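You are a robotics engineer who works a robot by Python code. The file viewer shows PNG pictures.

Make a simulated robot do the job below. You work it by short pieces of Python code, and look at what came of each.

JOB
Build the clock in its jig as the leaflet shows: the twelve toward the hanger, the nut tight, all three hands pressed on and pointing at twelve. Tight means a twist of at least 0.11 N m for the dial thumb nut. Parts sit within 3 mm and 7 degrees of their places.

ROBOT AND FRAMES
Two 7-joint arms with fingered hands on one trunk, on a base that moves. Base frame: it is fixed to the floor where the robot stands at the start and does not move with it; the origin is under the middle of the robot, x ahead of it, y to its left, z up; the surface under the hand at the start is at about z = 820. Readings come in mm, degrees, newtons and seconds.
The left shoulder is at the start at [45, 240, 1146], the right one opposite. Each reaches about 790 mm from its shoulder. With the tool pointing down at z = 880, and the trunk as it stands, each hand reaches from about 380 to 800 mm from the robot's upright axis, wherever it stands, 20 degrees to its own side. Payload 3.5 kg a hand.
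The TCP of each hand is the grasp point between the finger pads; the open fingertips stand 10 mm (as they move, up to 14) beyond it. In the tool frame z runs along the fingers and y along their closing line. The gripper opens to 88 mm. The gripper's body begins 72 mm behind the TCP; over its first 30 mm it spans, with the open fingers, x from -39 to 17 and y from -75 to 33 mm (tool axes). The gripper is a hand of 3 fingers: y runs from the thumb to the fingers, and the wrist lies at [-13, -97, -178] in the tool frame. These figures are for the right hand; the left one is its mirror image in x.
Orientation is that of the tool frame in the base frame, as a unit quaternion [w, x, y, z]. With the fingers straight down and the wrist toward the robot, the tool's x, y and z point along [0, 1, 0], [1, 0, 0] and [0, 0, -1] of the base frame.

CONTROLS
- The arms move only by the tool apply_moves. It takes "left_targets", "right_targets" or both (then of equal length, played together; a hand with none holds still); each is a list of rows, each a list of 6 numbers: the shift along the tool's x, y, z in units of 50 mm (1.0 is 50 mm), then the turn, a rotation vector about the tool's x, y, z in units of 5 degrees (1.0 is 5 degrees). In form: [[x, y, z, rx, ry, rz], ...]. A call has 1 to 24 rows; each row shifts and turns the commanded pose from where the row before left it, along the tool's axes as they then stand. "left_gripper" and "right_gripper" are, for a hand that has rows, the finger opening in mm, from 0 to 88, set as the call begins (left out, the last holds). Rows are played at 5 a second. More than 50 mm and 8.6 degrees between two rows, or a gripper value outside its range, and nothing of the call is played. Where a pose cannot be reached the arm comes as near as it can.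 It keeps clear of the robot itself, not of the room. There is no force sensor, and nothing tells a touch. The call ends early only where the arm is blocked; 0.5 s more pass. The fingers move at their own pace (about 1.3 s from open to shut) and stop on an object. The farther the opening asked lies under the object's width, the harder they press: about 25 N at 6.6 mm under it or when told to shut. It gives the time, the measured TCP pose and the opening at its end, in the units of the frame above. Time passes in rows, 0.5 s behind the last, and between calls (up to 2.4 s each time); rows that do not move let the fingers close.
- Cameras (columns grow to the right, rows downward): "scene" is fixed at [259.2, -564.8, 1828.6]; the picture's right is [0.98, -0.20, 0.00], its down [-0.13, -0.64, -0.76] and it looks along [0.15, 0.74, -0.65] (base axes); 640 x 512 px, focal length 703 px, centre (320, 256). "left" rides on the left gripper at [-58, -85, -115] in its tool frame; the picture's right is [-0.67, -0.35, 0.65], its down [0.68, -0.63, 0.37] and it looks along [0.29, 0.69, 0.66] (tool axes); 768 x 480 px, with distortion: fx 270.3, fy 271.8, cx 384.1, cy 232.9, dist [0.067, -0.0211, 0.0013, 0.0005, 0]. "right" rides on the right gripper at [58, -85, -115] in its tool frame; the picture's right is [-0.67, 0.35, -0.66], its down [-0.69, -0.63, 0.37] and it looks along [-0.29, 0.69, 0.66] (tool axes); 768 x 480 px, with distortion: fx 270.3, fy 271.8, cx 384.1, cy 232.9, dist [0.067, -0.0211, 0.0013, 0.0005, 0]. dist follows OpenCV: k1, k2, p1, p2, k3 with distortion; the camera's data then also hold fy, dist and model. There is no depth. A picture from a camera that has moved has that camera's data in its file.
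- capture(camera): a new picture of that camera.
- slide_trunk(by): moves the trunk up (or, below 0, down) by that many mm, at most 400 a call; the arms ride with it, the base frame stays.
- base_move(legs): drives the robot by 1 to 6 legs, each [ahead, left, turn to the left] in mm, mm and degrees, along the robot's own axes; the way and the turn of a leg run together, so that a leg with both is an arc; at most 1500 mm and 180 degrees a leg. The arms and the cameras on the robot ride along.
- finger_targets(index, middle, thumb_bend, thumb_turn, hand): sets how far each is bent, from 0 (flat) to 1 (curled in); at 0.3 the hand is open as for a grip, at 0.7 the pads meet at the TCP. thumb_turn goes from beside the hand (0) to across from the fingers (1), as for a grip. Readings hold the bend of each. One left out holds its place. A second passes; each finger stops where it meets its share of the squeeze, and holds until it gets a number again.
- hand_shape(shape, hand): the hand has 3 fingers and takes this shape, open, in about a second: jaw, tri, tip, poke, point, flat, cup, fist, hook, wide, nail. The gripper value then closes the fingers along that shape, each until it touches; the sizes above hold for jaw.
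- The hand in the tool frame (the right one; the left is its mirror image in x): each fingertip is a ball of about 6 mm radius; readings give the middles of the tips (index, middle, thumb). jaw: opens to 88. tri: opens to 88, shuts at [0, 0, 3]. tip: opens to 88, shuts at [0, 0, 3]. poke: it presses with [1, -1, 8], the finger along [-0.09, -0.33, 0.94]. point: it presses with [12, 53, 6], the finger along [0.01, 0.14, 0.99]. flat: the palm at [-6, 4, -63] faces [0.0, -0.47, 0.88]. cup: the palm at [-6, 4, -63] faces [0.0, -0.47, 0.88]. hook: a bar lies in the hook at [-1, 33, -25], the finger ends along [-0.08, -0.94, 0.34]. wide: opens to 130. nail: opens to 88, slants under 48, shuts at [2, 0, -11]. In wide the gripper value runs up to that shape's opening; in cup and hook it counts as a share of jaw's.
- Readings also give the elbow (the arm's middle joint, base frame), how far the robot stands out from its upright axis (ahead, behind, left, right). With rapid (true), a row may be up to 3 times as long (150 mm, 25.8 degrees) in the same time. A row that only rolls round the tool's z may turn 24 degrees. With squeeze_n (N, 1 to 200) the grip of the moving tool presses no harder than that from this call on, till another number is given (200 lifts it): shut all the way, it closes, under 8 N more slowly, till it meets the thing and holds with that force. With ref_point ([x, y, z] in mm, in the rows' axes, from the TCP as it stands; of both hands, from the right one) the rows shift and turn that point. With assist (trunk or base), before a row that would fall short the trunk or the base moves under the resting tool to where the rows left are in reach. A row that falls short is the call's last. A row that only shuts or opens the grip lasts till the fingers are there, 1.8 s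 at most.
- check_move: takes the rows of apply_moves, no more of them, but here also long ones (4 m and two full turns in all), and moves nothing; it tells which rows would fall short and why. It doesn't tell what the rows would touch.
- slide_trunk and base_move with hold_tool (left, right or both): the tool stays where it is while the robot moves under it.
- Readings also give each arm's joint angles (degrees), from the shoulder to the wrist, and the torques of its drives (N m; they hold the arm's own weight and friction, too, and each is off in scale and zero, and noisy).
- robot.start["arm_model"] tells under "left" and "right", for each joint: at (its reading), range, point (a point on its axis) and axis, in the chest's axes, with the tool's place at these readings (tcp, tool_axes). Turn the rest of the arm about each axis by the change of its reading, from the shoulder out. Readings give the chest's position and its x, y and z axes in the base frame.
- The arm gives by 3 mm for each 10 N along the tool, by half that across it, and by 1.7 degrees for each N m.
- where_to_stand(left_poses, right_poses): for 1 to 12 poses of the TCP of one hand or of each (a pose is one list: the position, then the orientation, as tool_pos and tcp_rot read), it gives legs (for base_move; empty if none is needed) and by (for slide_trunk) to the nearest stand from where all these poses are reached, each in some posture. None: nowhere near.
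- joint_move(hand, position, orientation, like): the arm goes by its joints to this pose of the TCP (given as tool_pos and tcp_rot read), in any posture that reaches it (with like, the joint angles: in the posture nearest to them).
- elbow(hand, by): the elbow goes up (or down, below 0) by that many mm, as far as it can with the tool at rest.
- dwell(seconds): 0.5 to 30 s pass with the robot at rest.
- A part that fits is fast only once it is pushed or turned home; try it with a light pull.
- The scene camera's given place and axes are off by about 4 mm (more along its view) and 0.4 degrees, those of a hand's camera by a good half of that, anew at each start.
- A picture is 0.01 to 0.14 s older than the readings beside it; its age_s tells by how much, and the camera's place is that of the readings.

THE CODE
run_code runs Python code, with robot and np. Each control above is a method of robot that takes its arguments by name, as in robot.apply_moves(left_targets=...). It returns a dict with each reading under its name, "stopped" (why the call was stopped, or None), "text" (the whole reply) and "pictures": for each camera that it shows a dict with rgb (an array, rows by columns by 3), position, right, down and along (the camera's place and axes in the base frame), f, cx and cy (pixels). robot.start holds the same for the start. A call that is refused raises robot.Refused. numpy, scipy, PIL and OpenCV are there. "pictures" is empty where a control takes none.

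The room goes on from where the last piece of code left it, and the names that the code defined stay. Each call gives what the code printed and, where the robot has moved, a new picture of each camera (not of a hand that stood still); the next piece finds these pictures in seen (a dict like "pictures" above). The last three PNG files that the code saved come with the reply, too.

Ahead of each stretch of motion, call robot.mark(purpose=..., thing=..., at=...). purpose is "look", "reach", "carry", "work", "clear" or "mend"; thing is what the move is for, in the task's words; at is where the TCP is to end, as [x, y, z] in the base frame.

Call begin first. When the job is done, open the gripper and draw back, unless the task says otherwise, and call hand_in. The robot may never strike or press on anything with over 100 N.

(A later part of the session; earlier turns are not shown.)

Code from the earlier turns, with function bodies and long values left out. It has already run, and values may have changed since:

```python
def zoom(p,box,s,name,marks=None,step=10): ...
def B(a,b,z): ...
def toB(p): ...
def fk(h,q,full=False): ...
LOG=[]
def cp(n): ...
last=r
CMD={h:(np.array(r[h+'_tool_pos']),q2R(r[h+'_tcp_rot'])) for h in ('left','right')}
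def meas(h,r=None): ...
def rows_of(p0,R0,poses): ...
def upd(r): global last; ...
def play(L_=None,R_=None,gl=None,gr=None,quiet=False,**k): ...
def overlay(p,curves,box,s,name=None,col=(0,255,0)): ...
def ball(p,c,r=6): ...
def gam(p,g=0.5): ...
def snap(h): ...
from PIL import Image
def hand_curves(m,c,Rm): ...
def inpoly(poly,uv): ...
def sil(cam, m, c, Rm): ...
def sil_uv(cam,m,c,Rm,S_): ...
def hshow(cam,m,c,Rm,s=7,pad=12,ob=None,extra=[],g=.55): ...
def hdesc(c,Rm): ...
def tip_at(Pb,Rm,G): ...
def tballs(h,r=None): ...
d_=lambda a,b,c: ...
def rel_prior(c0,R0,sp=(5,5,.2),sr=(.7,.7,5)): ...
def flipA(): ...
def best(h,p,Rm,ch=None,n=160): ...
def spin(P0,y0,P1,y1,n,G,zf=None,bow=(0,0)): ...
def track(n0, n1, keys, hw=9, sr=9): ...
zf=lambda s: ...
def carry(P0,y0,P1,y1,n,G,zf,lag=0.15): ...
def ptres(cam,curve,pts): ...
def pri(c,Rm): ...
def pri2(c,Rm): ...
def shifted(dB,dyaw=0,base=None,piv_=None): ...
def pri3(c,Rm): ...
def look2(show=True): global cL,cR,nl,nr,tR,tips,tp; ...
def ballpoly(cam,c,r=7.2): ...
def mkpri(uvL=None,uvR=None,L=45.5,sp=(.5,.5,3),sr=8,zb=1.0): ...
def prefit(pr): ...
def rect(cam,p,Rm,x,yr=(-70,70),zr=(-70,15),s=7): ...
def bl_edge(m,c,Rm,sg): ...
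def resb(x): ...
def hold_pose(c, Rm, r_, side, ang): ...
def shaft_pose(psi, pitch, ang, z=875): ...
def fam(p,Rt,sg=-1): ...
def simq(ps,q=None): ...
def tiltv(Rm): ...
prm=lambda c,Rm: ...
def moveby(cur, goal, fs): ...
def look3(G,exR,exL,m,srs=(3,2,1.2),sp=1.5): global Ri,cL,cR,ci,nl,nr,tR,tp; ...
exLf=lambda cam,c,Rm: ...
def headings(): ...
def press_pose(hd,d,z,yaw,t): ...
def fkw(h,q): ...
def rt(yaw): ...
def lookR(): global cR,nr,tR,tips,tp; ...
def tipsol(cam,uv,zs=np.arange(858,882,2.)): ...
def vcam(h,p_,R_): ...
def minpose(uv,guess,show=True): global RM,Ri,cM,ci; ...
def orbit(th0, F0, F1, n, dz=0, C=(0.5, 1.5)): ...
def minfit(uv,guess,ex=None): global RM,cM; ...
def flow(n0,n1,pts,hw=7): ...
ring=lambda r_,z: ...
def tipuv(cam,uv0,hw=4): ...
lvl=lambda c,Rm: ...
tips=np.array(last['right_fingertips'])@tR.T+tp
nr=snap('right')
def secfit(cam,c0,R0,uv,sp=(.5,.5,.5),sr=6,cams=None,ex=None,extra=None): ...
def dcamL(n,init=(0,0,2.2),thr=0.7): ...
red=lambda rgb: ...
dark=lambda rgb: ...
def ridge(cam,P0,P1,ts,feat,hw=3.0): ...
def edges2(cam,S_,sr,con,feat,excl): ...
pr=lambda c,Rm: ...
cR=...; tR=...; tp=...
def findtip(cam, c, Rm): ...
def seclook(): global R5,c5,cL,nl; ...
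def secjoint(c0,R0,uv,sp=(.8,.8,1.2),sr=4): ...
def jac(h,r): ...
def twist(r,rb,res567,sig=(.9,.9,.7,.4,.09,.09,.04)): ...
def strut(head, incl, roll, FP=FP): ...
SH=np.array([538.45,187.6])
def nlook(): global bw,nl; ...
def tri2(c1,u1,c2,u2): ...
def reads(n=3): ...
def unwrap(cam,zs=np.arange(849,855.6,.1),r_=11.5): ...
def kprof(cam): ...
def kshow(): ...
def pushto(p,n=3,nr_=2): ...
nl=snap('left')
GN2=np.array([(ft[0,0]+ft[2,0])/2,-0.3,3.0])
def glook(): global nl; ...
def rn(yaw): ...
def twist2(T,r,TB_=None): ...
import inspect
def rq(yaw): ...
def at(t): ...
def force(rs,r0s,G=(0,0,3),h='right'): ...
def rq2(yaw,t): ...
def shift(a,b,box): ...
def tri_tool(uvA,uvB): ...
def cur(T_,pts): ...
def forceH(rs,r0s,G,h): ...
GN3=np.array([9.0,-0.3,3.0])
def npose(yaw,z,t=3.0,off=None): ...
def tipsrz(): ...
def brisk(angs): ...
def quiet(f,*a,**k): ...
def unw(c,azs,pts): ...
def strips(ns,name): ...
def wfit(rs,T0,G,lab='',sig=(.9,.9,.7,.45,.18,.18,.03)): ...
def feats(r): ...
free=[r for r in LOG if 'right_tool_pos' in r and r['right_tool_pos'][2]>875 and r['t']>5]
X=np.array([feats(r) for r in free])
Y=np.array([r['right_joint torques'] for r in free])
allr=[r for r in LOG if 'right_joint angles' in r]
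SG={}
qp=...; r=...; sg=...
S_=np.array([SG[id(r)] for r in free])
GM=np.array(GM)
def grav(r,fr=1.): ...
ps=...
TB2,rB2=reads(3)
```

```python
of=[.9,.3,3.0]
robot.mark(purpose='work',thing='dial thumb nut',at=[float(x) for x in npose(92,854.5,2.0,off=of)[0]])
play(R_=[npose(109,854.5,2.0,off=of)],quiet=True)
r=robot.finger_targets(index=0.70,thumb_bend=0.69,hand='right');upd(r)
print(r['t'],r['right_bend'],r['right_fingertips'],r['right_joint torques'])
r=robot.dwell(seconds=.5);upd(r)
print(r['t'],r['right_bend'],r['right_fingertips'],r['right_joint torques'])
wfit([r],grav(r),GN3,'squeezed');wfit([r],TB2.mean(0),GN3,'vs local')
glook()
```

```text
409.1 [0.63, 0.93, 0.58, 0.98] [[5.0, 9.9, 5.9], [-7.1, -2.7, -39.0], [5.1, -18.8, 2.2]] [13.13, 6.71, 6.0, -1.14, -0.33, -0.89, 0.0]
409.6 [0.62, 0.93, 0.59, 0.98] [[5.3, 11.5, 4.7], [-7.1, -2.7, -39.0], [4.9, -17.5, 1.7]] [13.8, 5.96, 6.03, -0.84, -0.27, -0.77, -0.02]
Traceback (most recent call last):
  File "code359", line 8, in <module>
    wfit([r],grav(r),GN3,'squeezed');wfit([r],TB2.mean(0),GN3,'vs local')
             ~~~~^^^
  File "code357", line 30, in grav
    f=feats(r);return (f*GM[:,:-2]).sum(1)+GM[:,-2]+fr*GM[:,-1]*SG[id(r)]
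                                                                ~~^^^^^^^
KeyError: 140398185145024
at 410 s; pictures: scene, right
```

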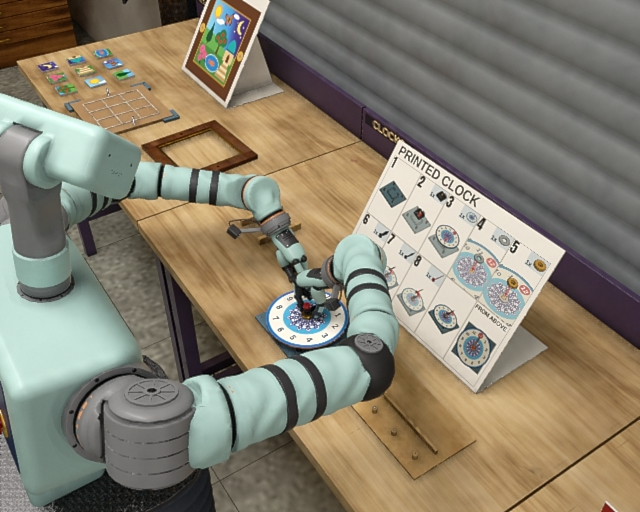

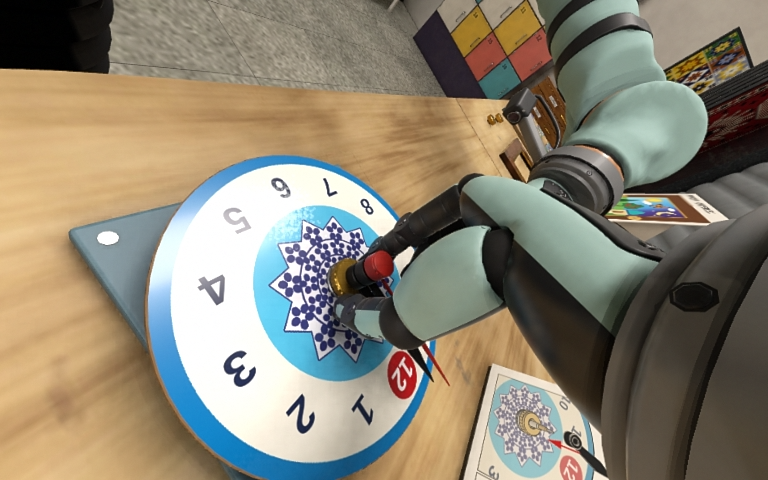

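```python
def grav(r):
    f=feats(r);return (f*GM[:,:-2]).sum(1)+GM[:,-2]
r=last
wfit([r],grav(r),GN3,'squeezed');wfit([r],TB2.mean(0),GN3,'vs local')
glook()
```

```text
squeezed dtau [-1.03  3.04 -1.13 -0.98 -0.62 -0.88 -0.07] F [ 0.4 -5.8 -0.2] twist cw -0.029 +- 0.066 chi [ 0.3 -0.4 -0.  -0.2 -0.1 -0.1  0.   0.1  0. ]
vs local dtau [-1.07  3.06 -1.22 -0.99 -0.66 -0.81 -0.1 ] F [ 0.8 -5.3 -0.6] twist cw -0.043 +- 0.066 chi [ 0.3 -0.5  0.1 -0.3 -0.1 -0.2  0.   0.1  0. ]
R171 dial seen at [538.7  185.15 849.5 ] twelve 1.46 tilt [0.35 0.45] n 14 rms 0.26
R171 PT [545.79 193.18 855.59] idx [537.17 202.53 854.39] thumb [546.58 174.98 856.07] shaft in tool [ 8.74 -3.11  2.82] cmd-true [ 1.97 -2.03  1.92] yaw 108.1 w 14.4 [[5.3, 11.5, 4.7], [-7.1, -2.7, -39.0], [4.9, -17.5, 1.7]]
idx r 15.0 az 95 z 854.4; thumb r 15.0 az -57 z 856.1; nut in tool [ 8.72 -3.05  3.61]
at 410 s; pictures: a.png, c.png
```

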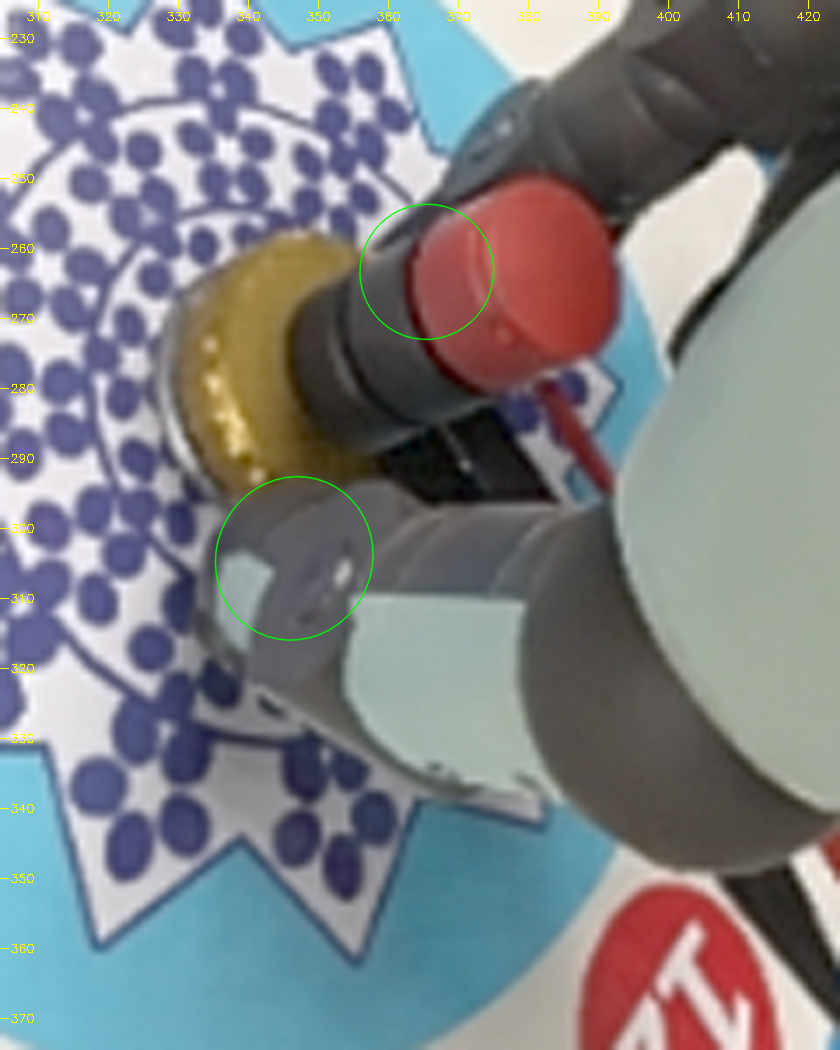

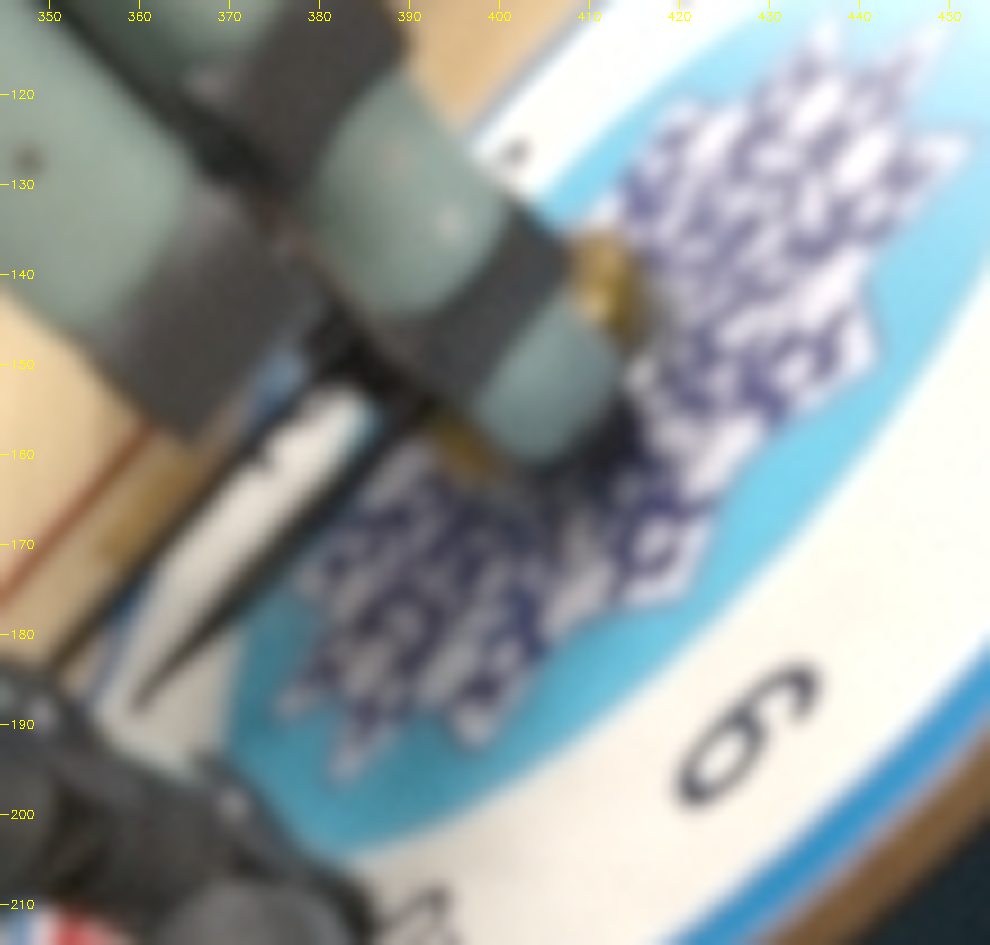

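```python
for r in LOG:
    if r.get('right_shape')=='tri' and r['t']>190: print(r['t'],r['right_gripper_width'],r['right_bend'],r['right_fingertips'],toB(np.array(r['right_tool_pos'])).round(1))
GT3=np.array([-0.5,0.3,3.0])
def tpose(yaw,z,t=2.0,off=(.9,.6,3.0),G=None): return tip_at(np.array([SH[0],SH[1],z])+np.array(off),rq2(yaw,t),GT3 if G is None else G)
pc,Rc=CMD['right']
up=[(pc+[0,0,3],Rc),(pc+[0,0,11],Rc),(pc+[0,0,22],Rc),npose(113,886,2.0),tpose(116,892.5,G=np.array([3,0,3.])),tpose(118,893.5)]
dn=[tpose(118,z) for z in (892,888,881,872,864,859)]
print(robot.check_move(right_targets=rows_of(*CMD['right'],up+dn+[tpose(y,854.8) for y in (118,110,102,96)]))['text'])
# the hands now
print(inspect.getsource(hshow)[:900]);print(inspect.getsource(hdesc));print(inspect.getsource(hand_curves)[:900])
```

```text
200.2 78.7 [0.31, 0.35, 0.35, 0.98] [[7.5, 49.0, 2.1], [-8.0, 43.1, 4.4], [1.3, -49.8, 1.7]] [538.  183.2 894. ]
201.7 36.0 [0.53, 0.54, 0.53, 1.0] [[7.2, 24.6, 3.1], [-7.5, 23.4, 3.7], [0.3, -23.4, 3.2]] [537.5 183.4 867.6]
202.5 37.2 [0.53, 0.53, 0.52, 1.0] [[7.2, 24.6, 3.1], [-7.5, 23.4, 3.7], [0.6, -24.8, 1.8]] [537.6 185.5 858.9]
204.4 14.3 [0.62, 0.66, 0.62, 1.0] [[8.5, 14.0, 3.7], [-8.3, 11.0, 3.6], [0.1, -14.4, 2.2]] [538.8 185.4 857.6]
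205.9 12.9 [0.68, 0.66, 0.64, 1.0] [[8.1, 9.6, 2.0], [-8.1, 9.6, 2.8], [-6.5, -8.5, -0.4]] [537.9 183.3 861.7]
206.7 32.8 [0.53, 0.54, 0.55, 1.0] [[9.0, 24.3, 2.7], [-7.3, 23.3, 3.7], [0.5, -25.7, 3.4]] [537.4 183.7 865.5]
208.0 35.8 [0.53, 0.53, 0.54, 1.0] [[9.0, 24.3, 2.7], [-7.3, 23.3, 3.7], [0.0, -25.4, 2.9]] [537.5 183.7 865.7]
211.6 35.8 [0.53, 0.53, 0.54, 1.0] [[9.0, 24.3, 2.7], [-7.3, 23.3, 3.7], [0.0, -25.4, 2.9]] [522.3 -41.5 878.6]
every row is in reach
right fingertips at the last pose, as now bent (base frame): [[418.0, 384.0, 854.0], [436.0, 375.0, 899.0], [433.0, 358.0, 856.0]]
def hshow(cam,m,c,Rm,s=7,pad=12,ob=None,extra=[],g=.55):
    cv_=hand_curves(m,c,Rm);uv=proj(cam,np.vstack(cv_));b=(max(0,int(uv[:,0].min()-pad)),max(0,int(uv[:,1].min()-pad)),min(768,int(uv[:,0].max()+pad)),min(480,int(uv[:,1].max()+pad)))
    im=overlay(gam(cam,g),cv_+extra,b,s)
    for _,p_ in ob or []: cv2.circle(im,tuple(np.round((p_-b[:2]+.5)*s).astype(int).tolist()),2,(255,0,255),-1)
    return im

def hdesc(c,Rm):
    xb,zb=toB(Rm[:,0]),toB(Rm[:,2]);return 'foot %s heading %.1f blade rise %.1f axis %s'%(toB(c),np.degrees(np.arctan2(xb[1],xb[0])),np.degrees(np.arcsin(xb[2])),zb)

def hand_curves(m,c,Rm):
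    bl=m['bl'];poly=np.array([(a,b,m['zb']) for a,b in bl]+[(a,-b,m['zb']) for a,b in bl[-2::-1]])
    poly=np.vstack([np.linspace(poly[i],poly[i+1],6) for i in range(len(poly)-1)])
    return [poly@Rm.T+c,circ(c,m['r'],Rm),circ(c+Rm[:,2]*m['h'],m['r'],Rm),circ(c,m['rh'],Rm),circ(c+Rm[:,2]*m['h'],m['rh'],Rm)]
at 410 s; pictures: scene
```

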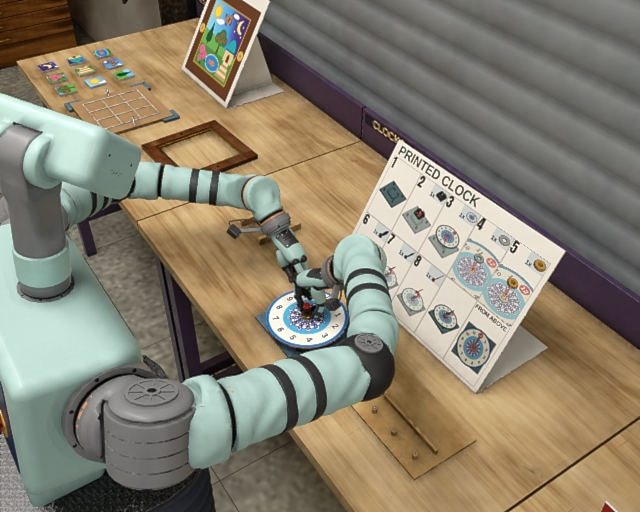

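```python
robot.mark(purpose='mend',thing='dial thumb nut',at=[float(x) for x in tpose(118,854.8)[0]])
r=robot.finger_targets(index=0.55,thumb_bend=0.53,hand='right');upd(r)
print(r['right_bend'],r['right_fingertips'])
play(R_=up,quiet=True)
print(last['right_fingertips'],toB(meas('right')[0]))
assert toB(meas('right')[0])[2]>893
r=robot.hand_shape(shape='tri',hand='right');upd(r);print(r['t'],r['right_fingertips'])
play(R_=[tpose(118,z) for z in (892.5,890,885,878,870,863,859)],gr=33,quiet=True)
print(last['t'],last['right_fingertips'],last['right_joint torques'])
def tlook():
    global nl
    lookR();nl=snap('left');o=[]
    for k,nm in ((0,'idx'),(1,'mid'),(2,'thumb')):
        b=toB(tips[k]);v=b[:2]-SH;o.append((np.hypot(*v),np.degrees(np.arctan2(v[1],v[0])),b[2]));print(nm,'r %.1f az %.0f z %.1f'%o[-1],end='; ')
    print('nut in tool',tR.T@(B(*SH,854.8)-tp))
    Image.fromarray(overlay(gam(cR,.6),[ball(cR,tips[k],5.5) for k in range(3)],(320,225,440,375),7)).save('a.png')
    Image.fromarray(zoom(gam(cp(nl),0.7),(345,100,455,205),9,None)).save('c.png');return np.array(o)
tlook();
```

```text
[0.55, 0.93, 0.54, 0.99] [[5.3, 22.3, 3.5], [-7.1, -2.7, -39.0], [2.0, -22.8, 1.6]]
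[[5.1, 22.0, 2.6], [-7.1, -2.7, -39.0], [2.0, -25.3, 3.5]] [539.1  186.42 897.5 ]
413.5 [[7.1, 49.0, 1.7], [-9.1, 42.6, 4.3], [0.5, -49.9, 0.8]]
415.4 [[7.7, 21.2, 3.0], [-8.6, 21.9, 3.1], [0.3, -23.4, 3.3]] [14.92, 3.17, 6.92, 0.51, 0.37, 0.05, 0.08]
R172 dial seen at [537.65 185.75 849.06] twelve 1.41 tilt [0.37 0.75] n 11 rms 0.44
R172 PT [537.59 187.8  858.74] idx [521.12 203.18 859.66] thumb [547.92 166.85 857.35] shaft in tool [-0.63 -0.66  2.97] cmd-true [ 1.46 -0.06  3.25] yaw 117.0 w 32.7 [[7.7, 21.2, 3.0], [-8.6, 21.9, 3.1], [0.3, -23.4, 3.3]]
idx r 23.3 az 138 z 859.7; mid r 23.8 az 98 z 859.7; thumb r 22.8 az -65 z 857.3; nut in tool [-0.64 -0.75  6.91]
at 415 s; pictures: scene, right, left, a.png, c.png
```

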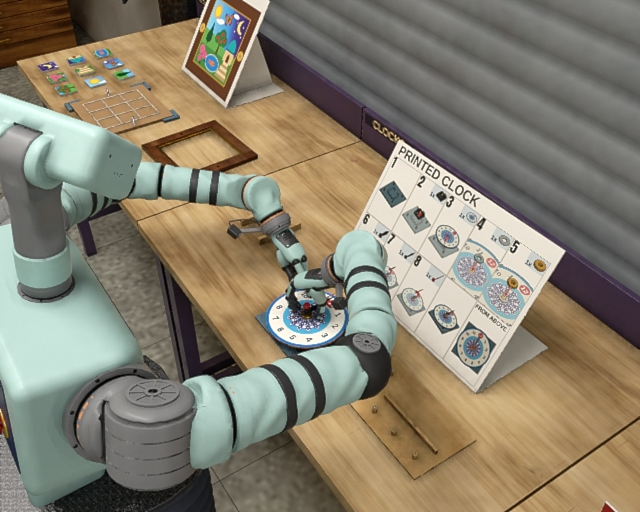

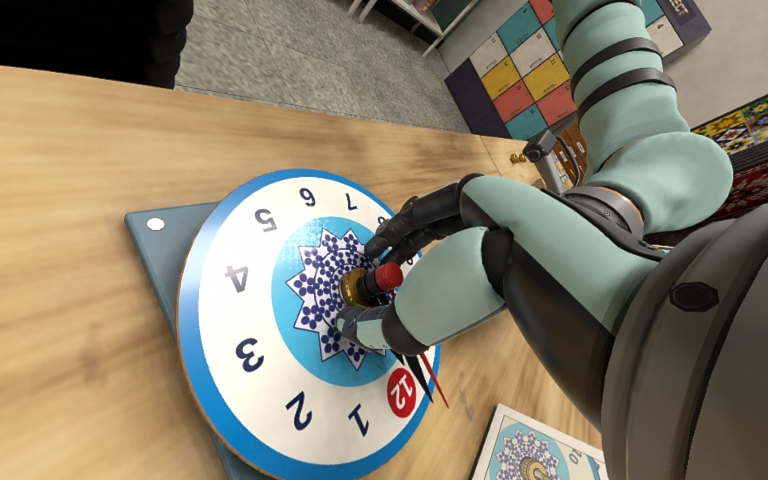

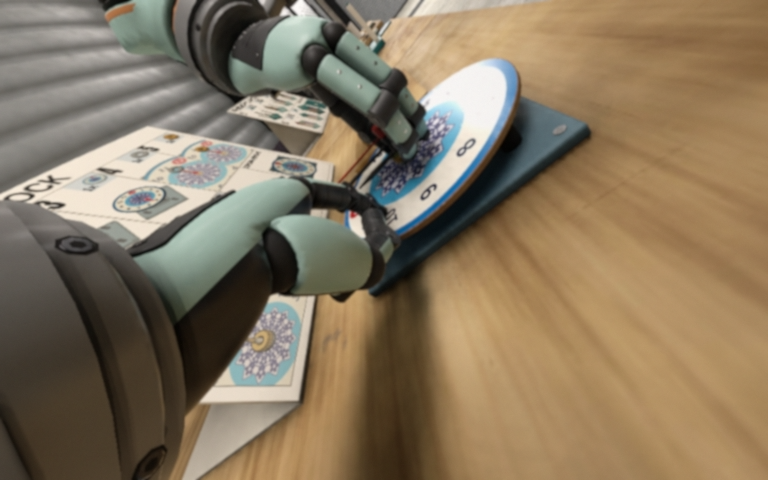

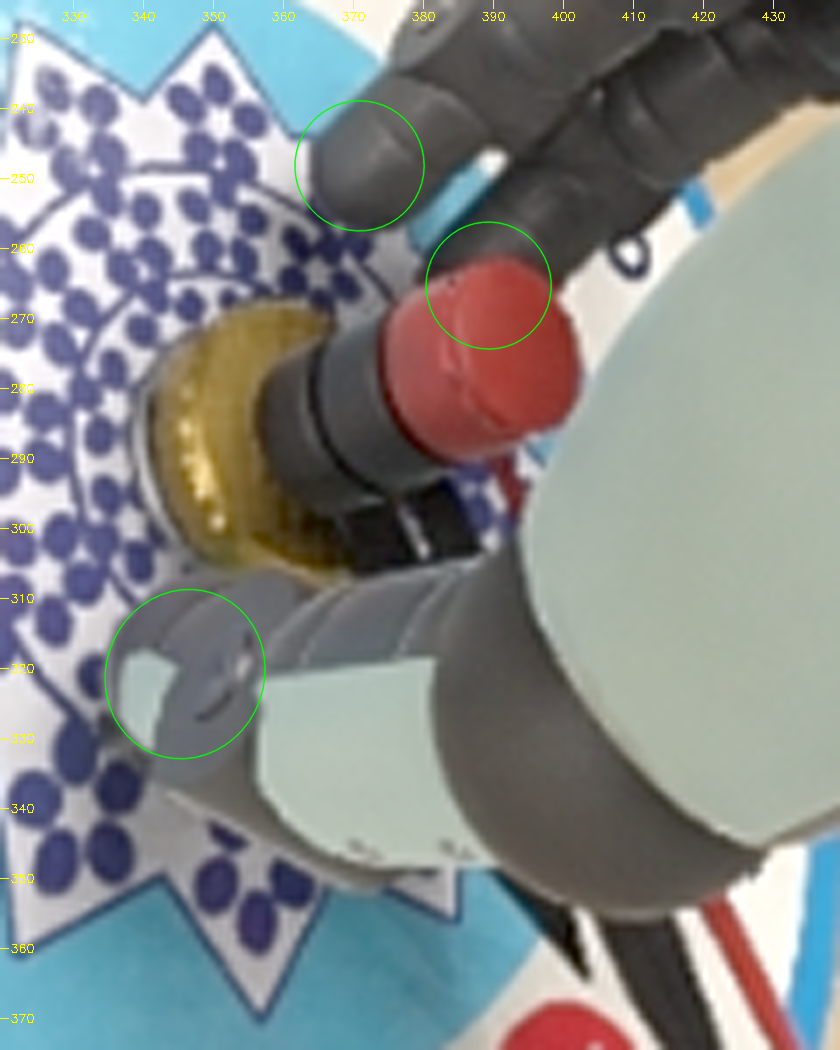

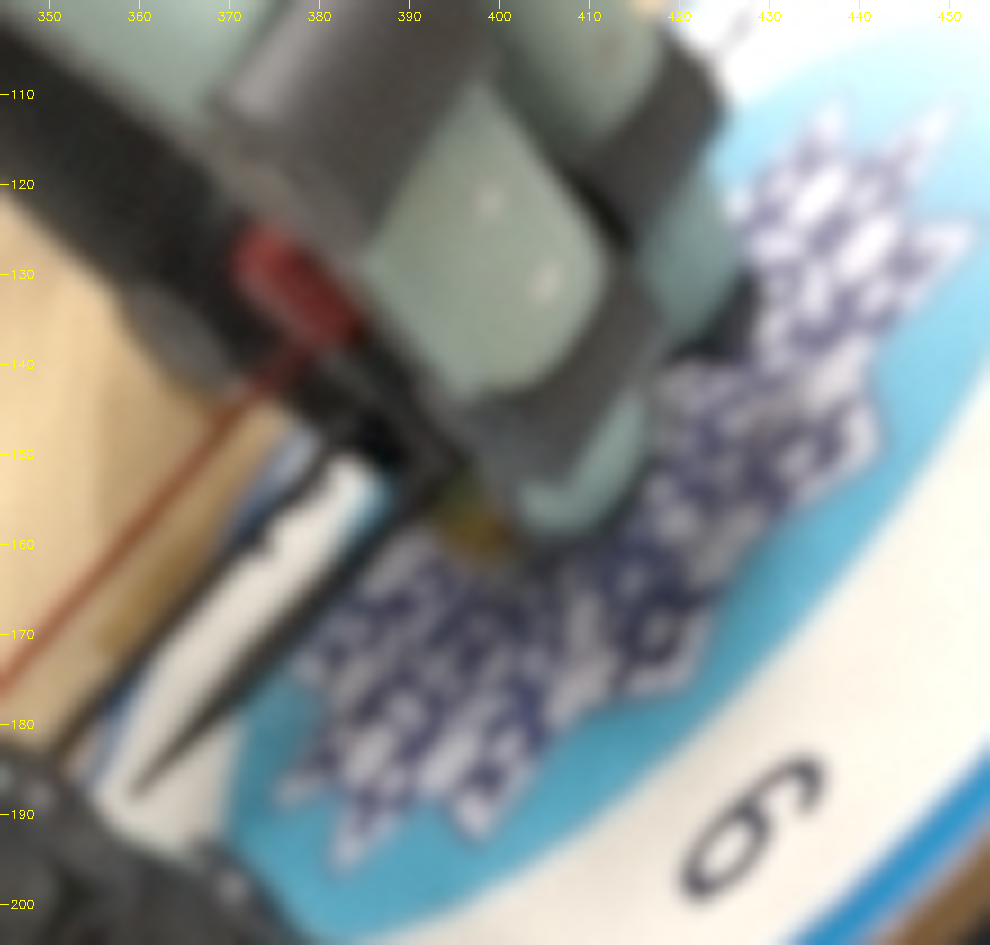

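```python
ofT=(1.4,0.0,3.2)
play(R_=[tpose(y,z,t,off=ofT) for y,z,t in ((118,857.2,1.6),(117.5,855.8,1.2),(117,855.0,1.0))],gr=25,quiet=True)
TB3,rB3=reads(2);print(TB3,last['right_fingertips'])
o=tlook();nK2=nr
play(R_=[tpose(117,854.2,1.0,off=ofT)]*4,gr=10.5,quiet=True,squeeze_n=25)
r=last;print(r['t'],r['right_gripper_width'],r['right_bend'],r['right_fingertips'],r['right_joint torques'])
wfit([r],TB3.mean(0),GT3,'squeezed')
Image.open('a.png').save('b.png')
o=tlook()
```

```text
[[14.94  2.87  7.16  0.48  0.44  0.03  0.07]
 [15.16  2.56  7.32  0.31  0.38  0.05  0.1 ]] [[7.7, 18.0, 4.3], [-8.4, 19.2, 2.7], [-0.1, -19.7, 3.0]]
R173 dial seen at [538.52 186.63 849.77] twelve 0.92 tilt [0.35 0.67] n 11 rms 0.35
R173 PT [538.01 186.71 855.69] idx [523.08 199.41 854.86] thumb [546.89 169.13 855.13] shaft in tool [-0.75  0.51  3.02] cmd-true [1.53 0.44 2.51] yaw 116.5 w 23.4 [[7.7, 18.0, 4.3], [-8.4, 19.2, 2.7], [-0.1, -19.7, 3.0]]
idx r 19.4 az 142 z 854.9; mid r 20.1 az 94 z 856.6; thumb r 20.3 az -65 z 855.1; nut in tool [-0.79  0.58  3.91]
418.7 14.1 [0.63, 0.64, 0.63, 1.0] [[7.8, 13.2, 4.5], [-8.3, 13.2, 2.9], [0.0, -14.1, 2.6]] [15.28, 2.4, 7.16, 0.5, 0.48, 0.19, 0.05]
squeezed dtau [ 0.23 -0.31 -0.08  0.1   0.07  0.15 -0.04] F [ 0.2  1.  -0.2] twist cw -0.026 +- 0.063 chi [-0.1 -0.1  0.3  0.  -0.1 -0.1  0.   0.   0. ]
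R174 dial seen at [539.15 185.65 848.74] twelve 1.13 tilt [0.24 0.69] n 11 rms 0.44
R174 PT [538.26 186.98 854.9 ] idx [525.4  195.38 853.75] thumb [544.53 174.34 854.89] shaft in tool [-0.4   0.38  3.01] cmd-true [1.27 0.16 2.5 ] yaw 116.4 w 14.1 [[7.8, 13.2, 4.5], [-8.3, 13.2, 2.9], [0.0, -14.1, 2.6]]
idx r 15.2 az 149 z 853.7; mid r 14.9 az 85 z 855.4; thumb r 14.6 az -65 z 854.9; nut in tool [-0.44  0.47  3.11]
at 419 s; pictures: scene, right, left, b.png, a.png, c.png
```

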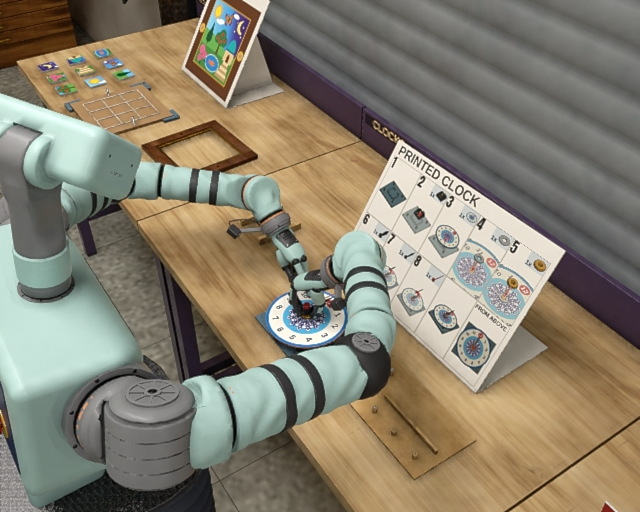

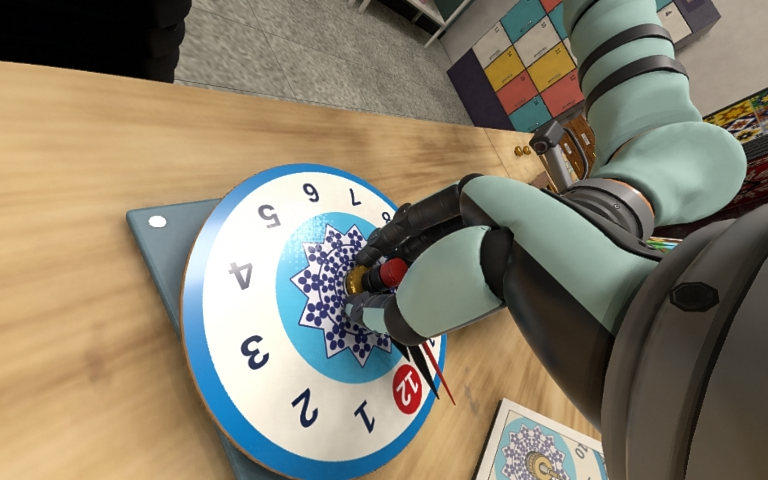

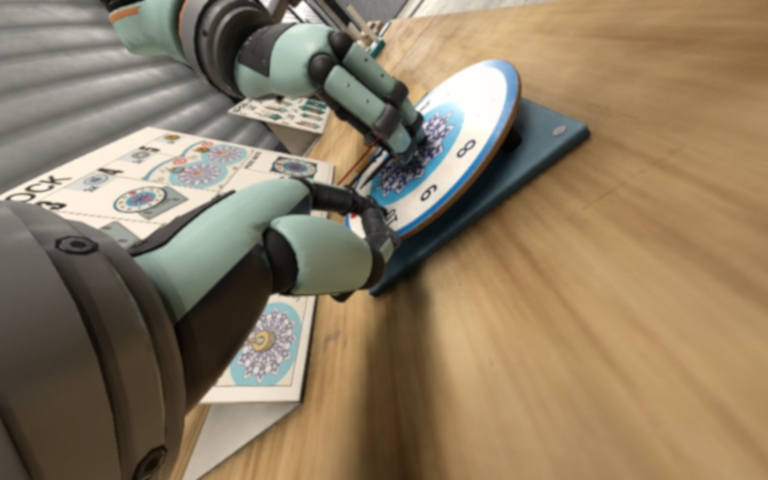

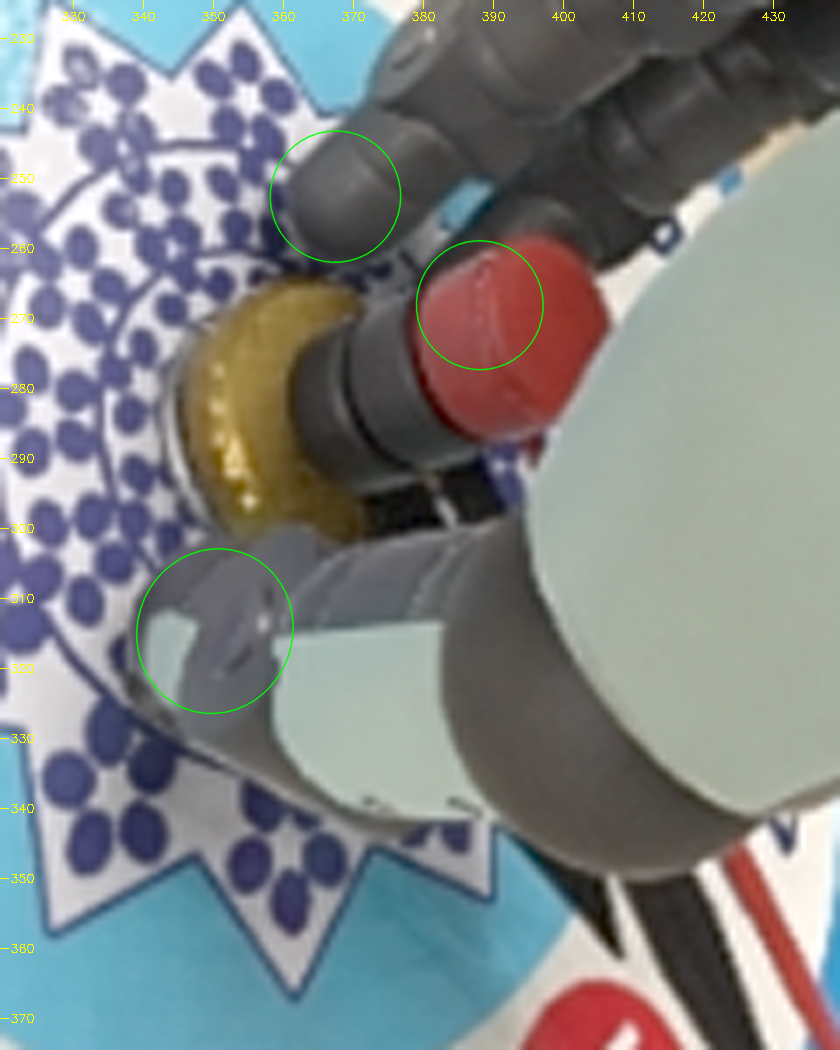

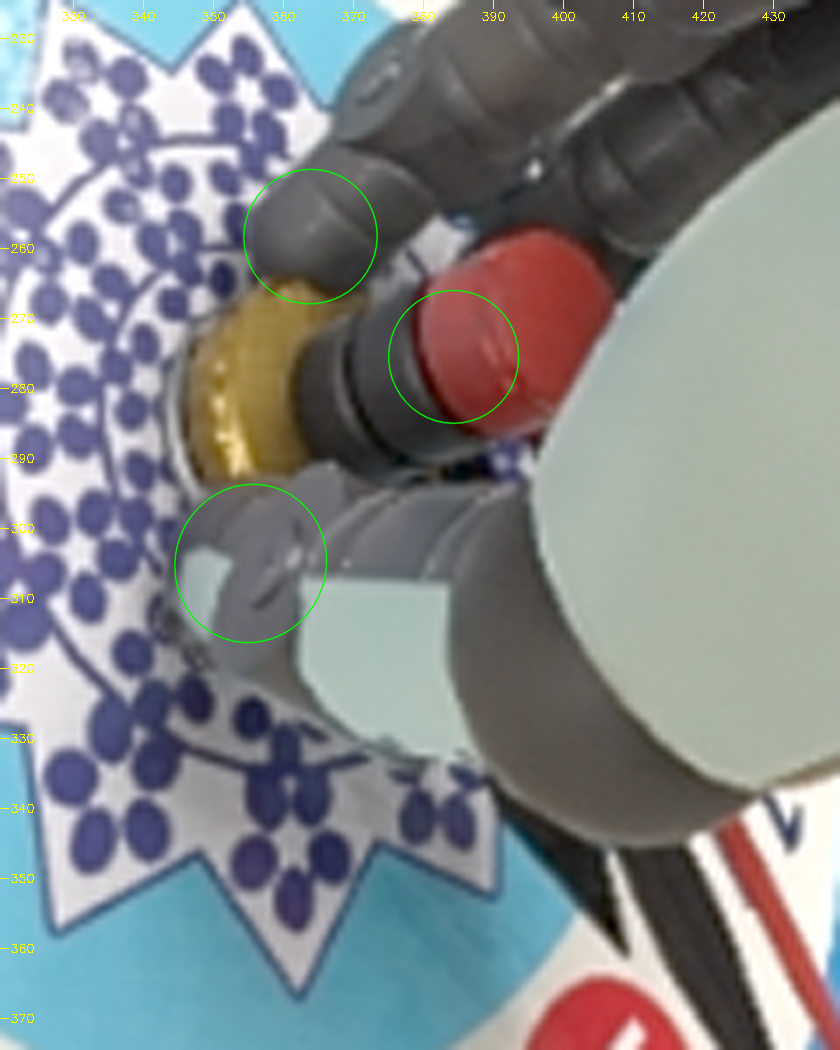

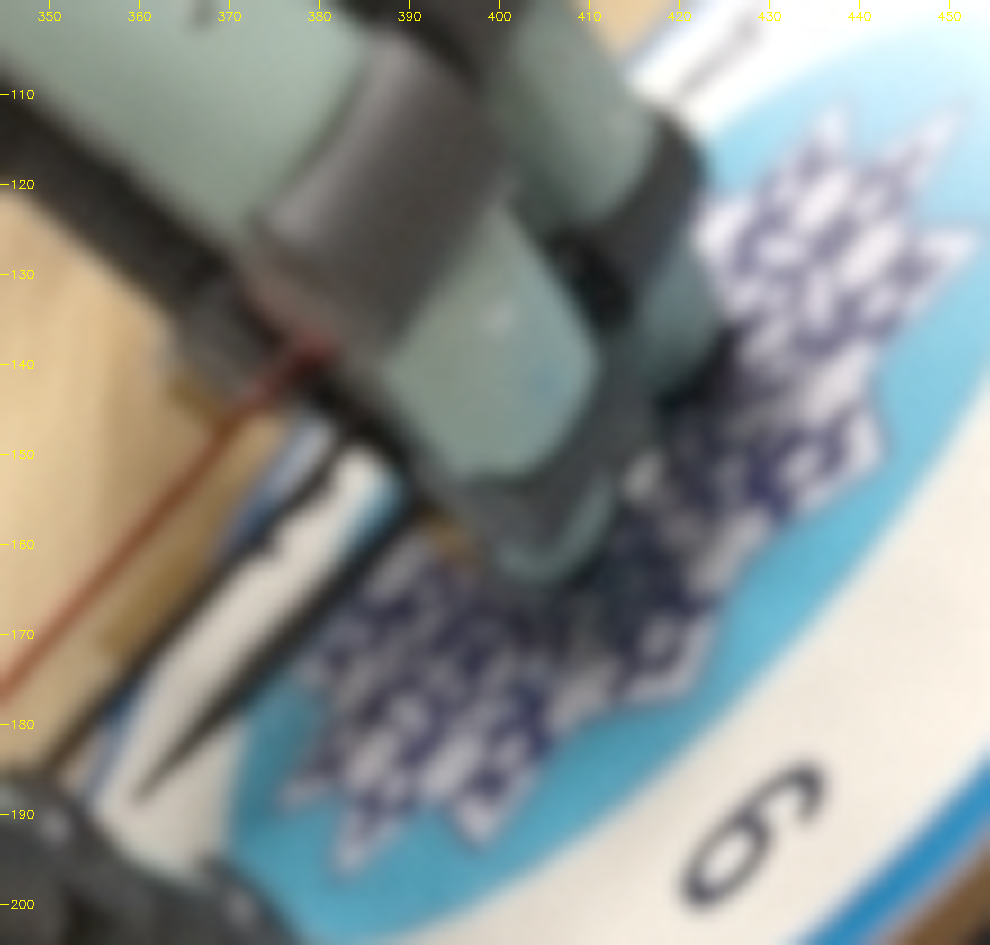

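```python
robot.mark(purpose='work',thing='dial thumb nut',at=[float(x) for x in tpose(105,853.4,1.0,off=ofT)[0]])
nG0=nr
play(R_=[tpose(y,z,1.0,off=ofT) for y,z in ((117,853.8),(117,853.4),(116,853.4),(114,853.4),(112,853.4),(111,853.4))],gr=7.3,quiet=True)
r=last;print(r['t'],r['right_gripper_width'],r['right_bend'],r['right_fingertips'],r['right_joint torques'])
r1=r;r=robot.dwell(seconds=.5);upd(r);print(r['right_fingertips'],r['right_joint torques'])
for x in (r1,r): wfit([x],TB3.mean(0)+grav(x)-grav(rB3),GT3,'6deg')
o=tlook();Image.open('a.png').save('b.png')
strips(['R170',nK2,nG0,nr],'a.png')
```

```text
420.4 11.7 [0.63, 0.63, 0.64, 1.0] [[8.8, 11.7, 4.1], [-9.8, 12.7, 2.4], [-1.0, -13.2, 1.7]] [14.03, 2.64, 7.05, -0.75, 0.11, 0.08, -0.04]
[[8.4, 12.3, 4.4], [-6.2, 14.0, 2.6], [-0.9, -13.7, 2.1]] [14.43, 3.43, 7.3, -0.57, -0.05, 0.08, 0.04]
6deg dtau [-0.93 -0.22 -0.35 -1.02 -0.26  0.03 -0.13] F [ 1.9  1.1 -2.6] twist cw -0.055 +- 0.062 chi [ 0.4  0.3 -0.2  1.  -0.7  0.2  0.1  0.   0.2]
6deg dtau [-0.52  0.58 -0.1  -0.85 -0.42  0.02 -0.05] F [ 2.   0.1 -1.7] twist cw 0.042 +- 0.063 chi [ 0.2  0.1 -0.4  0.1  0.   0.1 -0.  -0.   0. ]
R175 dial seen at [537.8  186.68 848.85] twelve 0.89 tilt [0.3  0.66] n 12 rms 0.18
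R175 PT [538.28 186.54 854.57] idx [526.06 195.1  853.47] thumb [543.99 174.03 855.07] shaft in tool [-0.49  0.83  3.03] cmd-true [1.22 0.64 2.02] yaw 110.8 w 11.6 [[8.4, 12.3, 4.4], [-6.2, 14.0, 2.6], [-0.9, -13.7, 2.1]]
idx r 14.5 az 149 z 853.5; mid r 14.2 az 87 z 855.4; thumb r 14.7 az -68 z 855.1; nut in tool [-0.53  0.93  2.81]
at 421 s; pictures: scene, right, c.png, b.png, a.png
```

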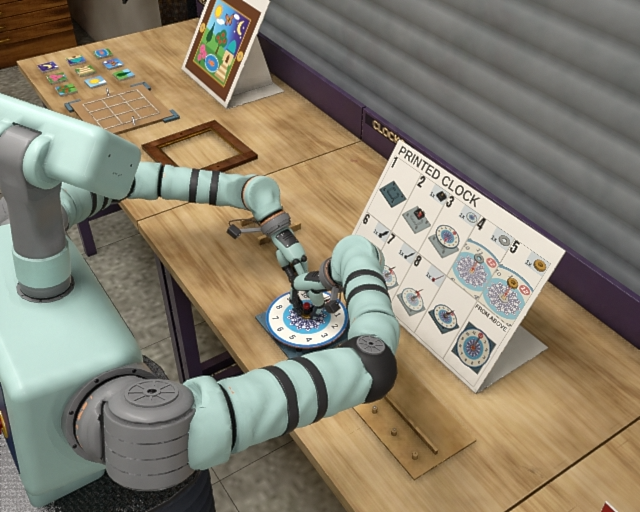

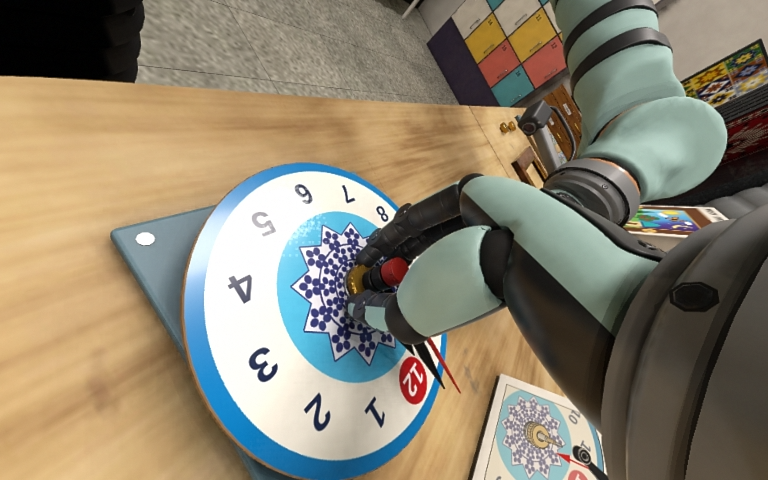

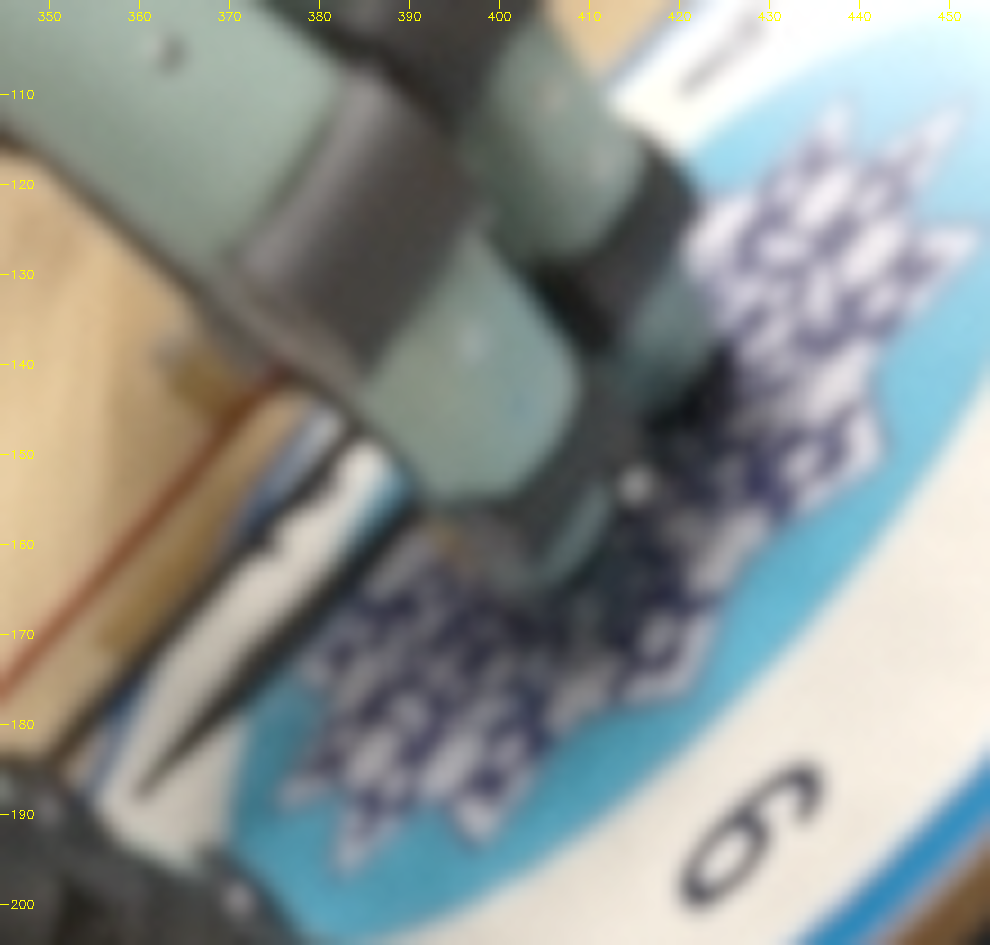

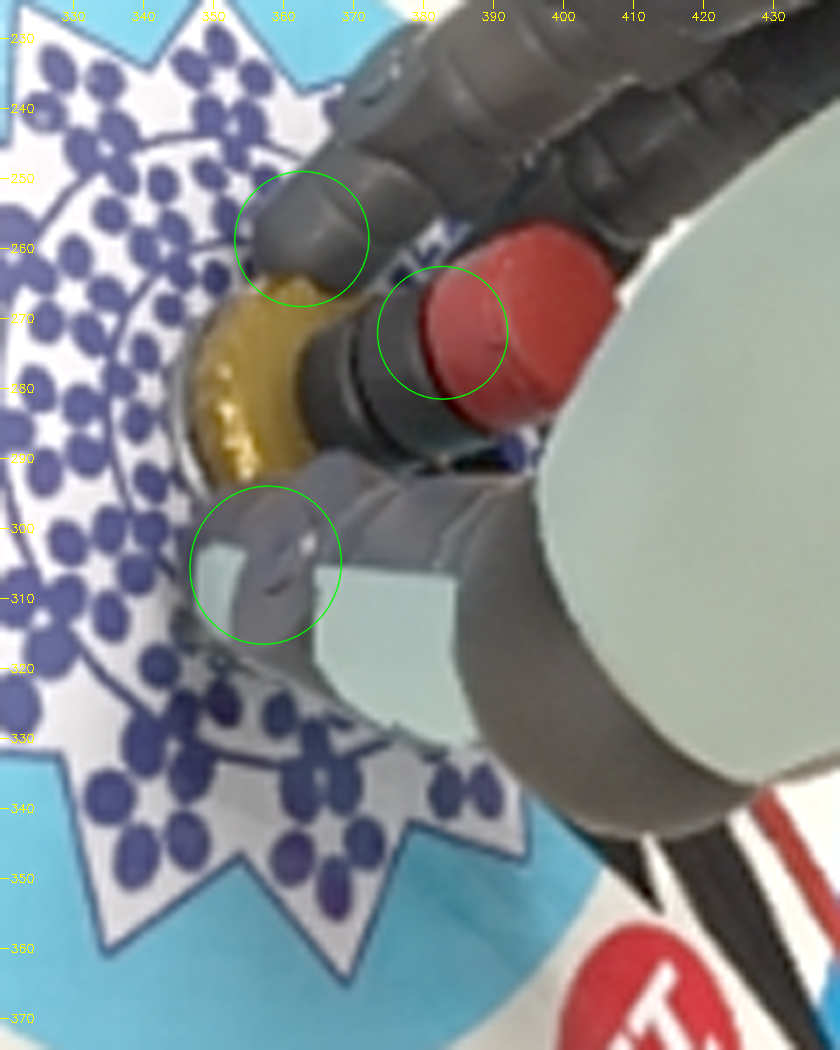

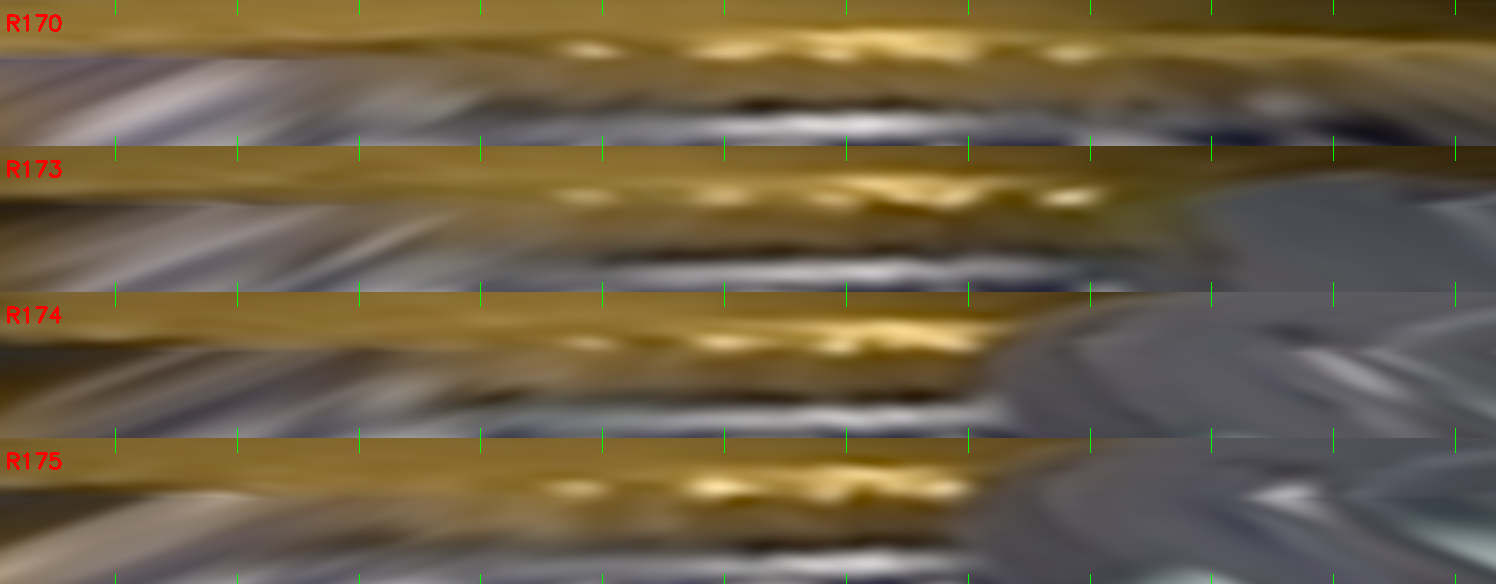

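```python
nG1=nr
play(R_=[tpose(y,853.4,1.0,off=ofT) for y in (108,104.5,101)],quiet=True)
r=last;print(r['t'],r['right_gripper_width'],r['right_bend'],r['right_fingertips'],r['right_joint torques'])
r1=r;r=robot.dwell(seconds=.5);upd(r);print(r['right_fingertips'],r['right_joint torques'])
for x in (r1,r): wfit([x],TB3.mean(0)+grav(x)-grav(rB3),GT3,'16deg')
o=tlook();Image.open('a.png').save('b.png')
strips([nK2,nG0,nG1,nr],'a.png')
```

```text
421.9 12.4 [0.63, 0.63, 0.63, 1.0] [[6.8, 13.6, 4.1], [-7.9, 13.7, 2.6], [-0.9, -13.7, 2.1]] [13.75, 4.31, 6.8, -1.19, -0.22, -0.04, 0.05]
[[6.8, 13.6, 4.1], [-8.5, 12.7, 2.7], [-0.2, -13.5, 2.2]] [13.83, 4.15, 6.8, -1.19, -0.33, 0.0, 0.02]
16deg dtau [-0.95  1.29 -0.82 -1.35 -0.51 -0.12 -0.04] F [ 2.4 -0.7 -2.6] twist cw 0.084 +- 0.062 chi [ 0.2 -0.1 -0.   0.3 -0.3 -0.   0.   0.   0.1]
16deg dtau [-0.87  1.13 -0.82 -1.35 -0.62 -0.08 -0.07] F [ 2.9 -0.3 -3.1] twist cw 0.067 +- 0.062 chi [ 0.1  0.  -0.1  0.1 -0.1  0.   0.   0.   0. ]
R176 dial seen at [540.01 187.22 848.38] twelve 0.79 tilt [0.22 0.49] n 14 rms 0.25
R176 PT [537.64 186.42 854.48] idx [528.39 198.51 853.73] thumb [540.39 173.18 854.91] shaft in tool [-1.    0.91  3.03] cmd-true [1.78 0.82 2.12] yaw 100.9 w 12.4 [[6.8, 13.6, 4.1], [-8.5, 12.7, 2.7], [-0.2, -13.5, 2.2]]
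idx r 14.8 az 133 z 853.7; mid r 13.9 az 68 z 855.2; thumb r 14.5 az -82 z 854.9; nut in tool [-1.02  1.02  2.71]
at 422 s; pictures: scene, right, left, c.png, b.png, a.png
```

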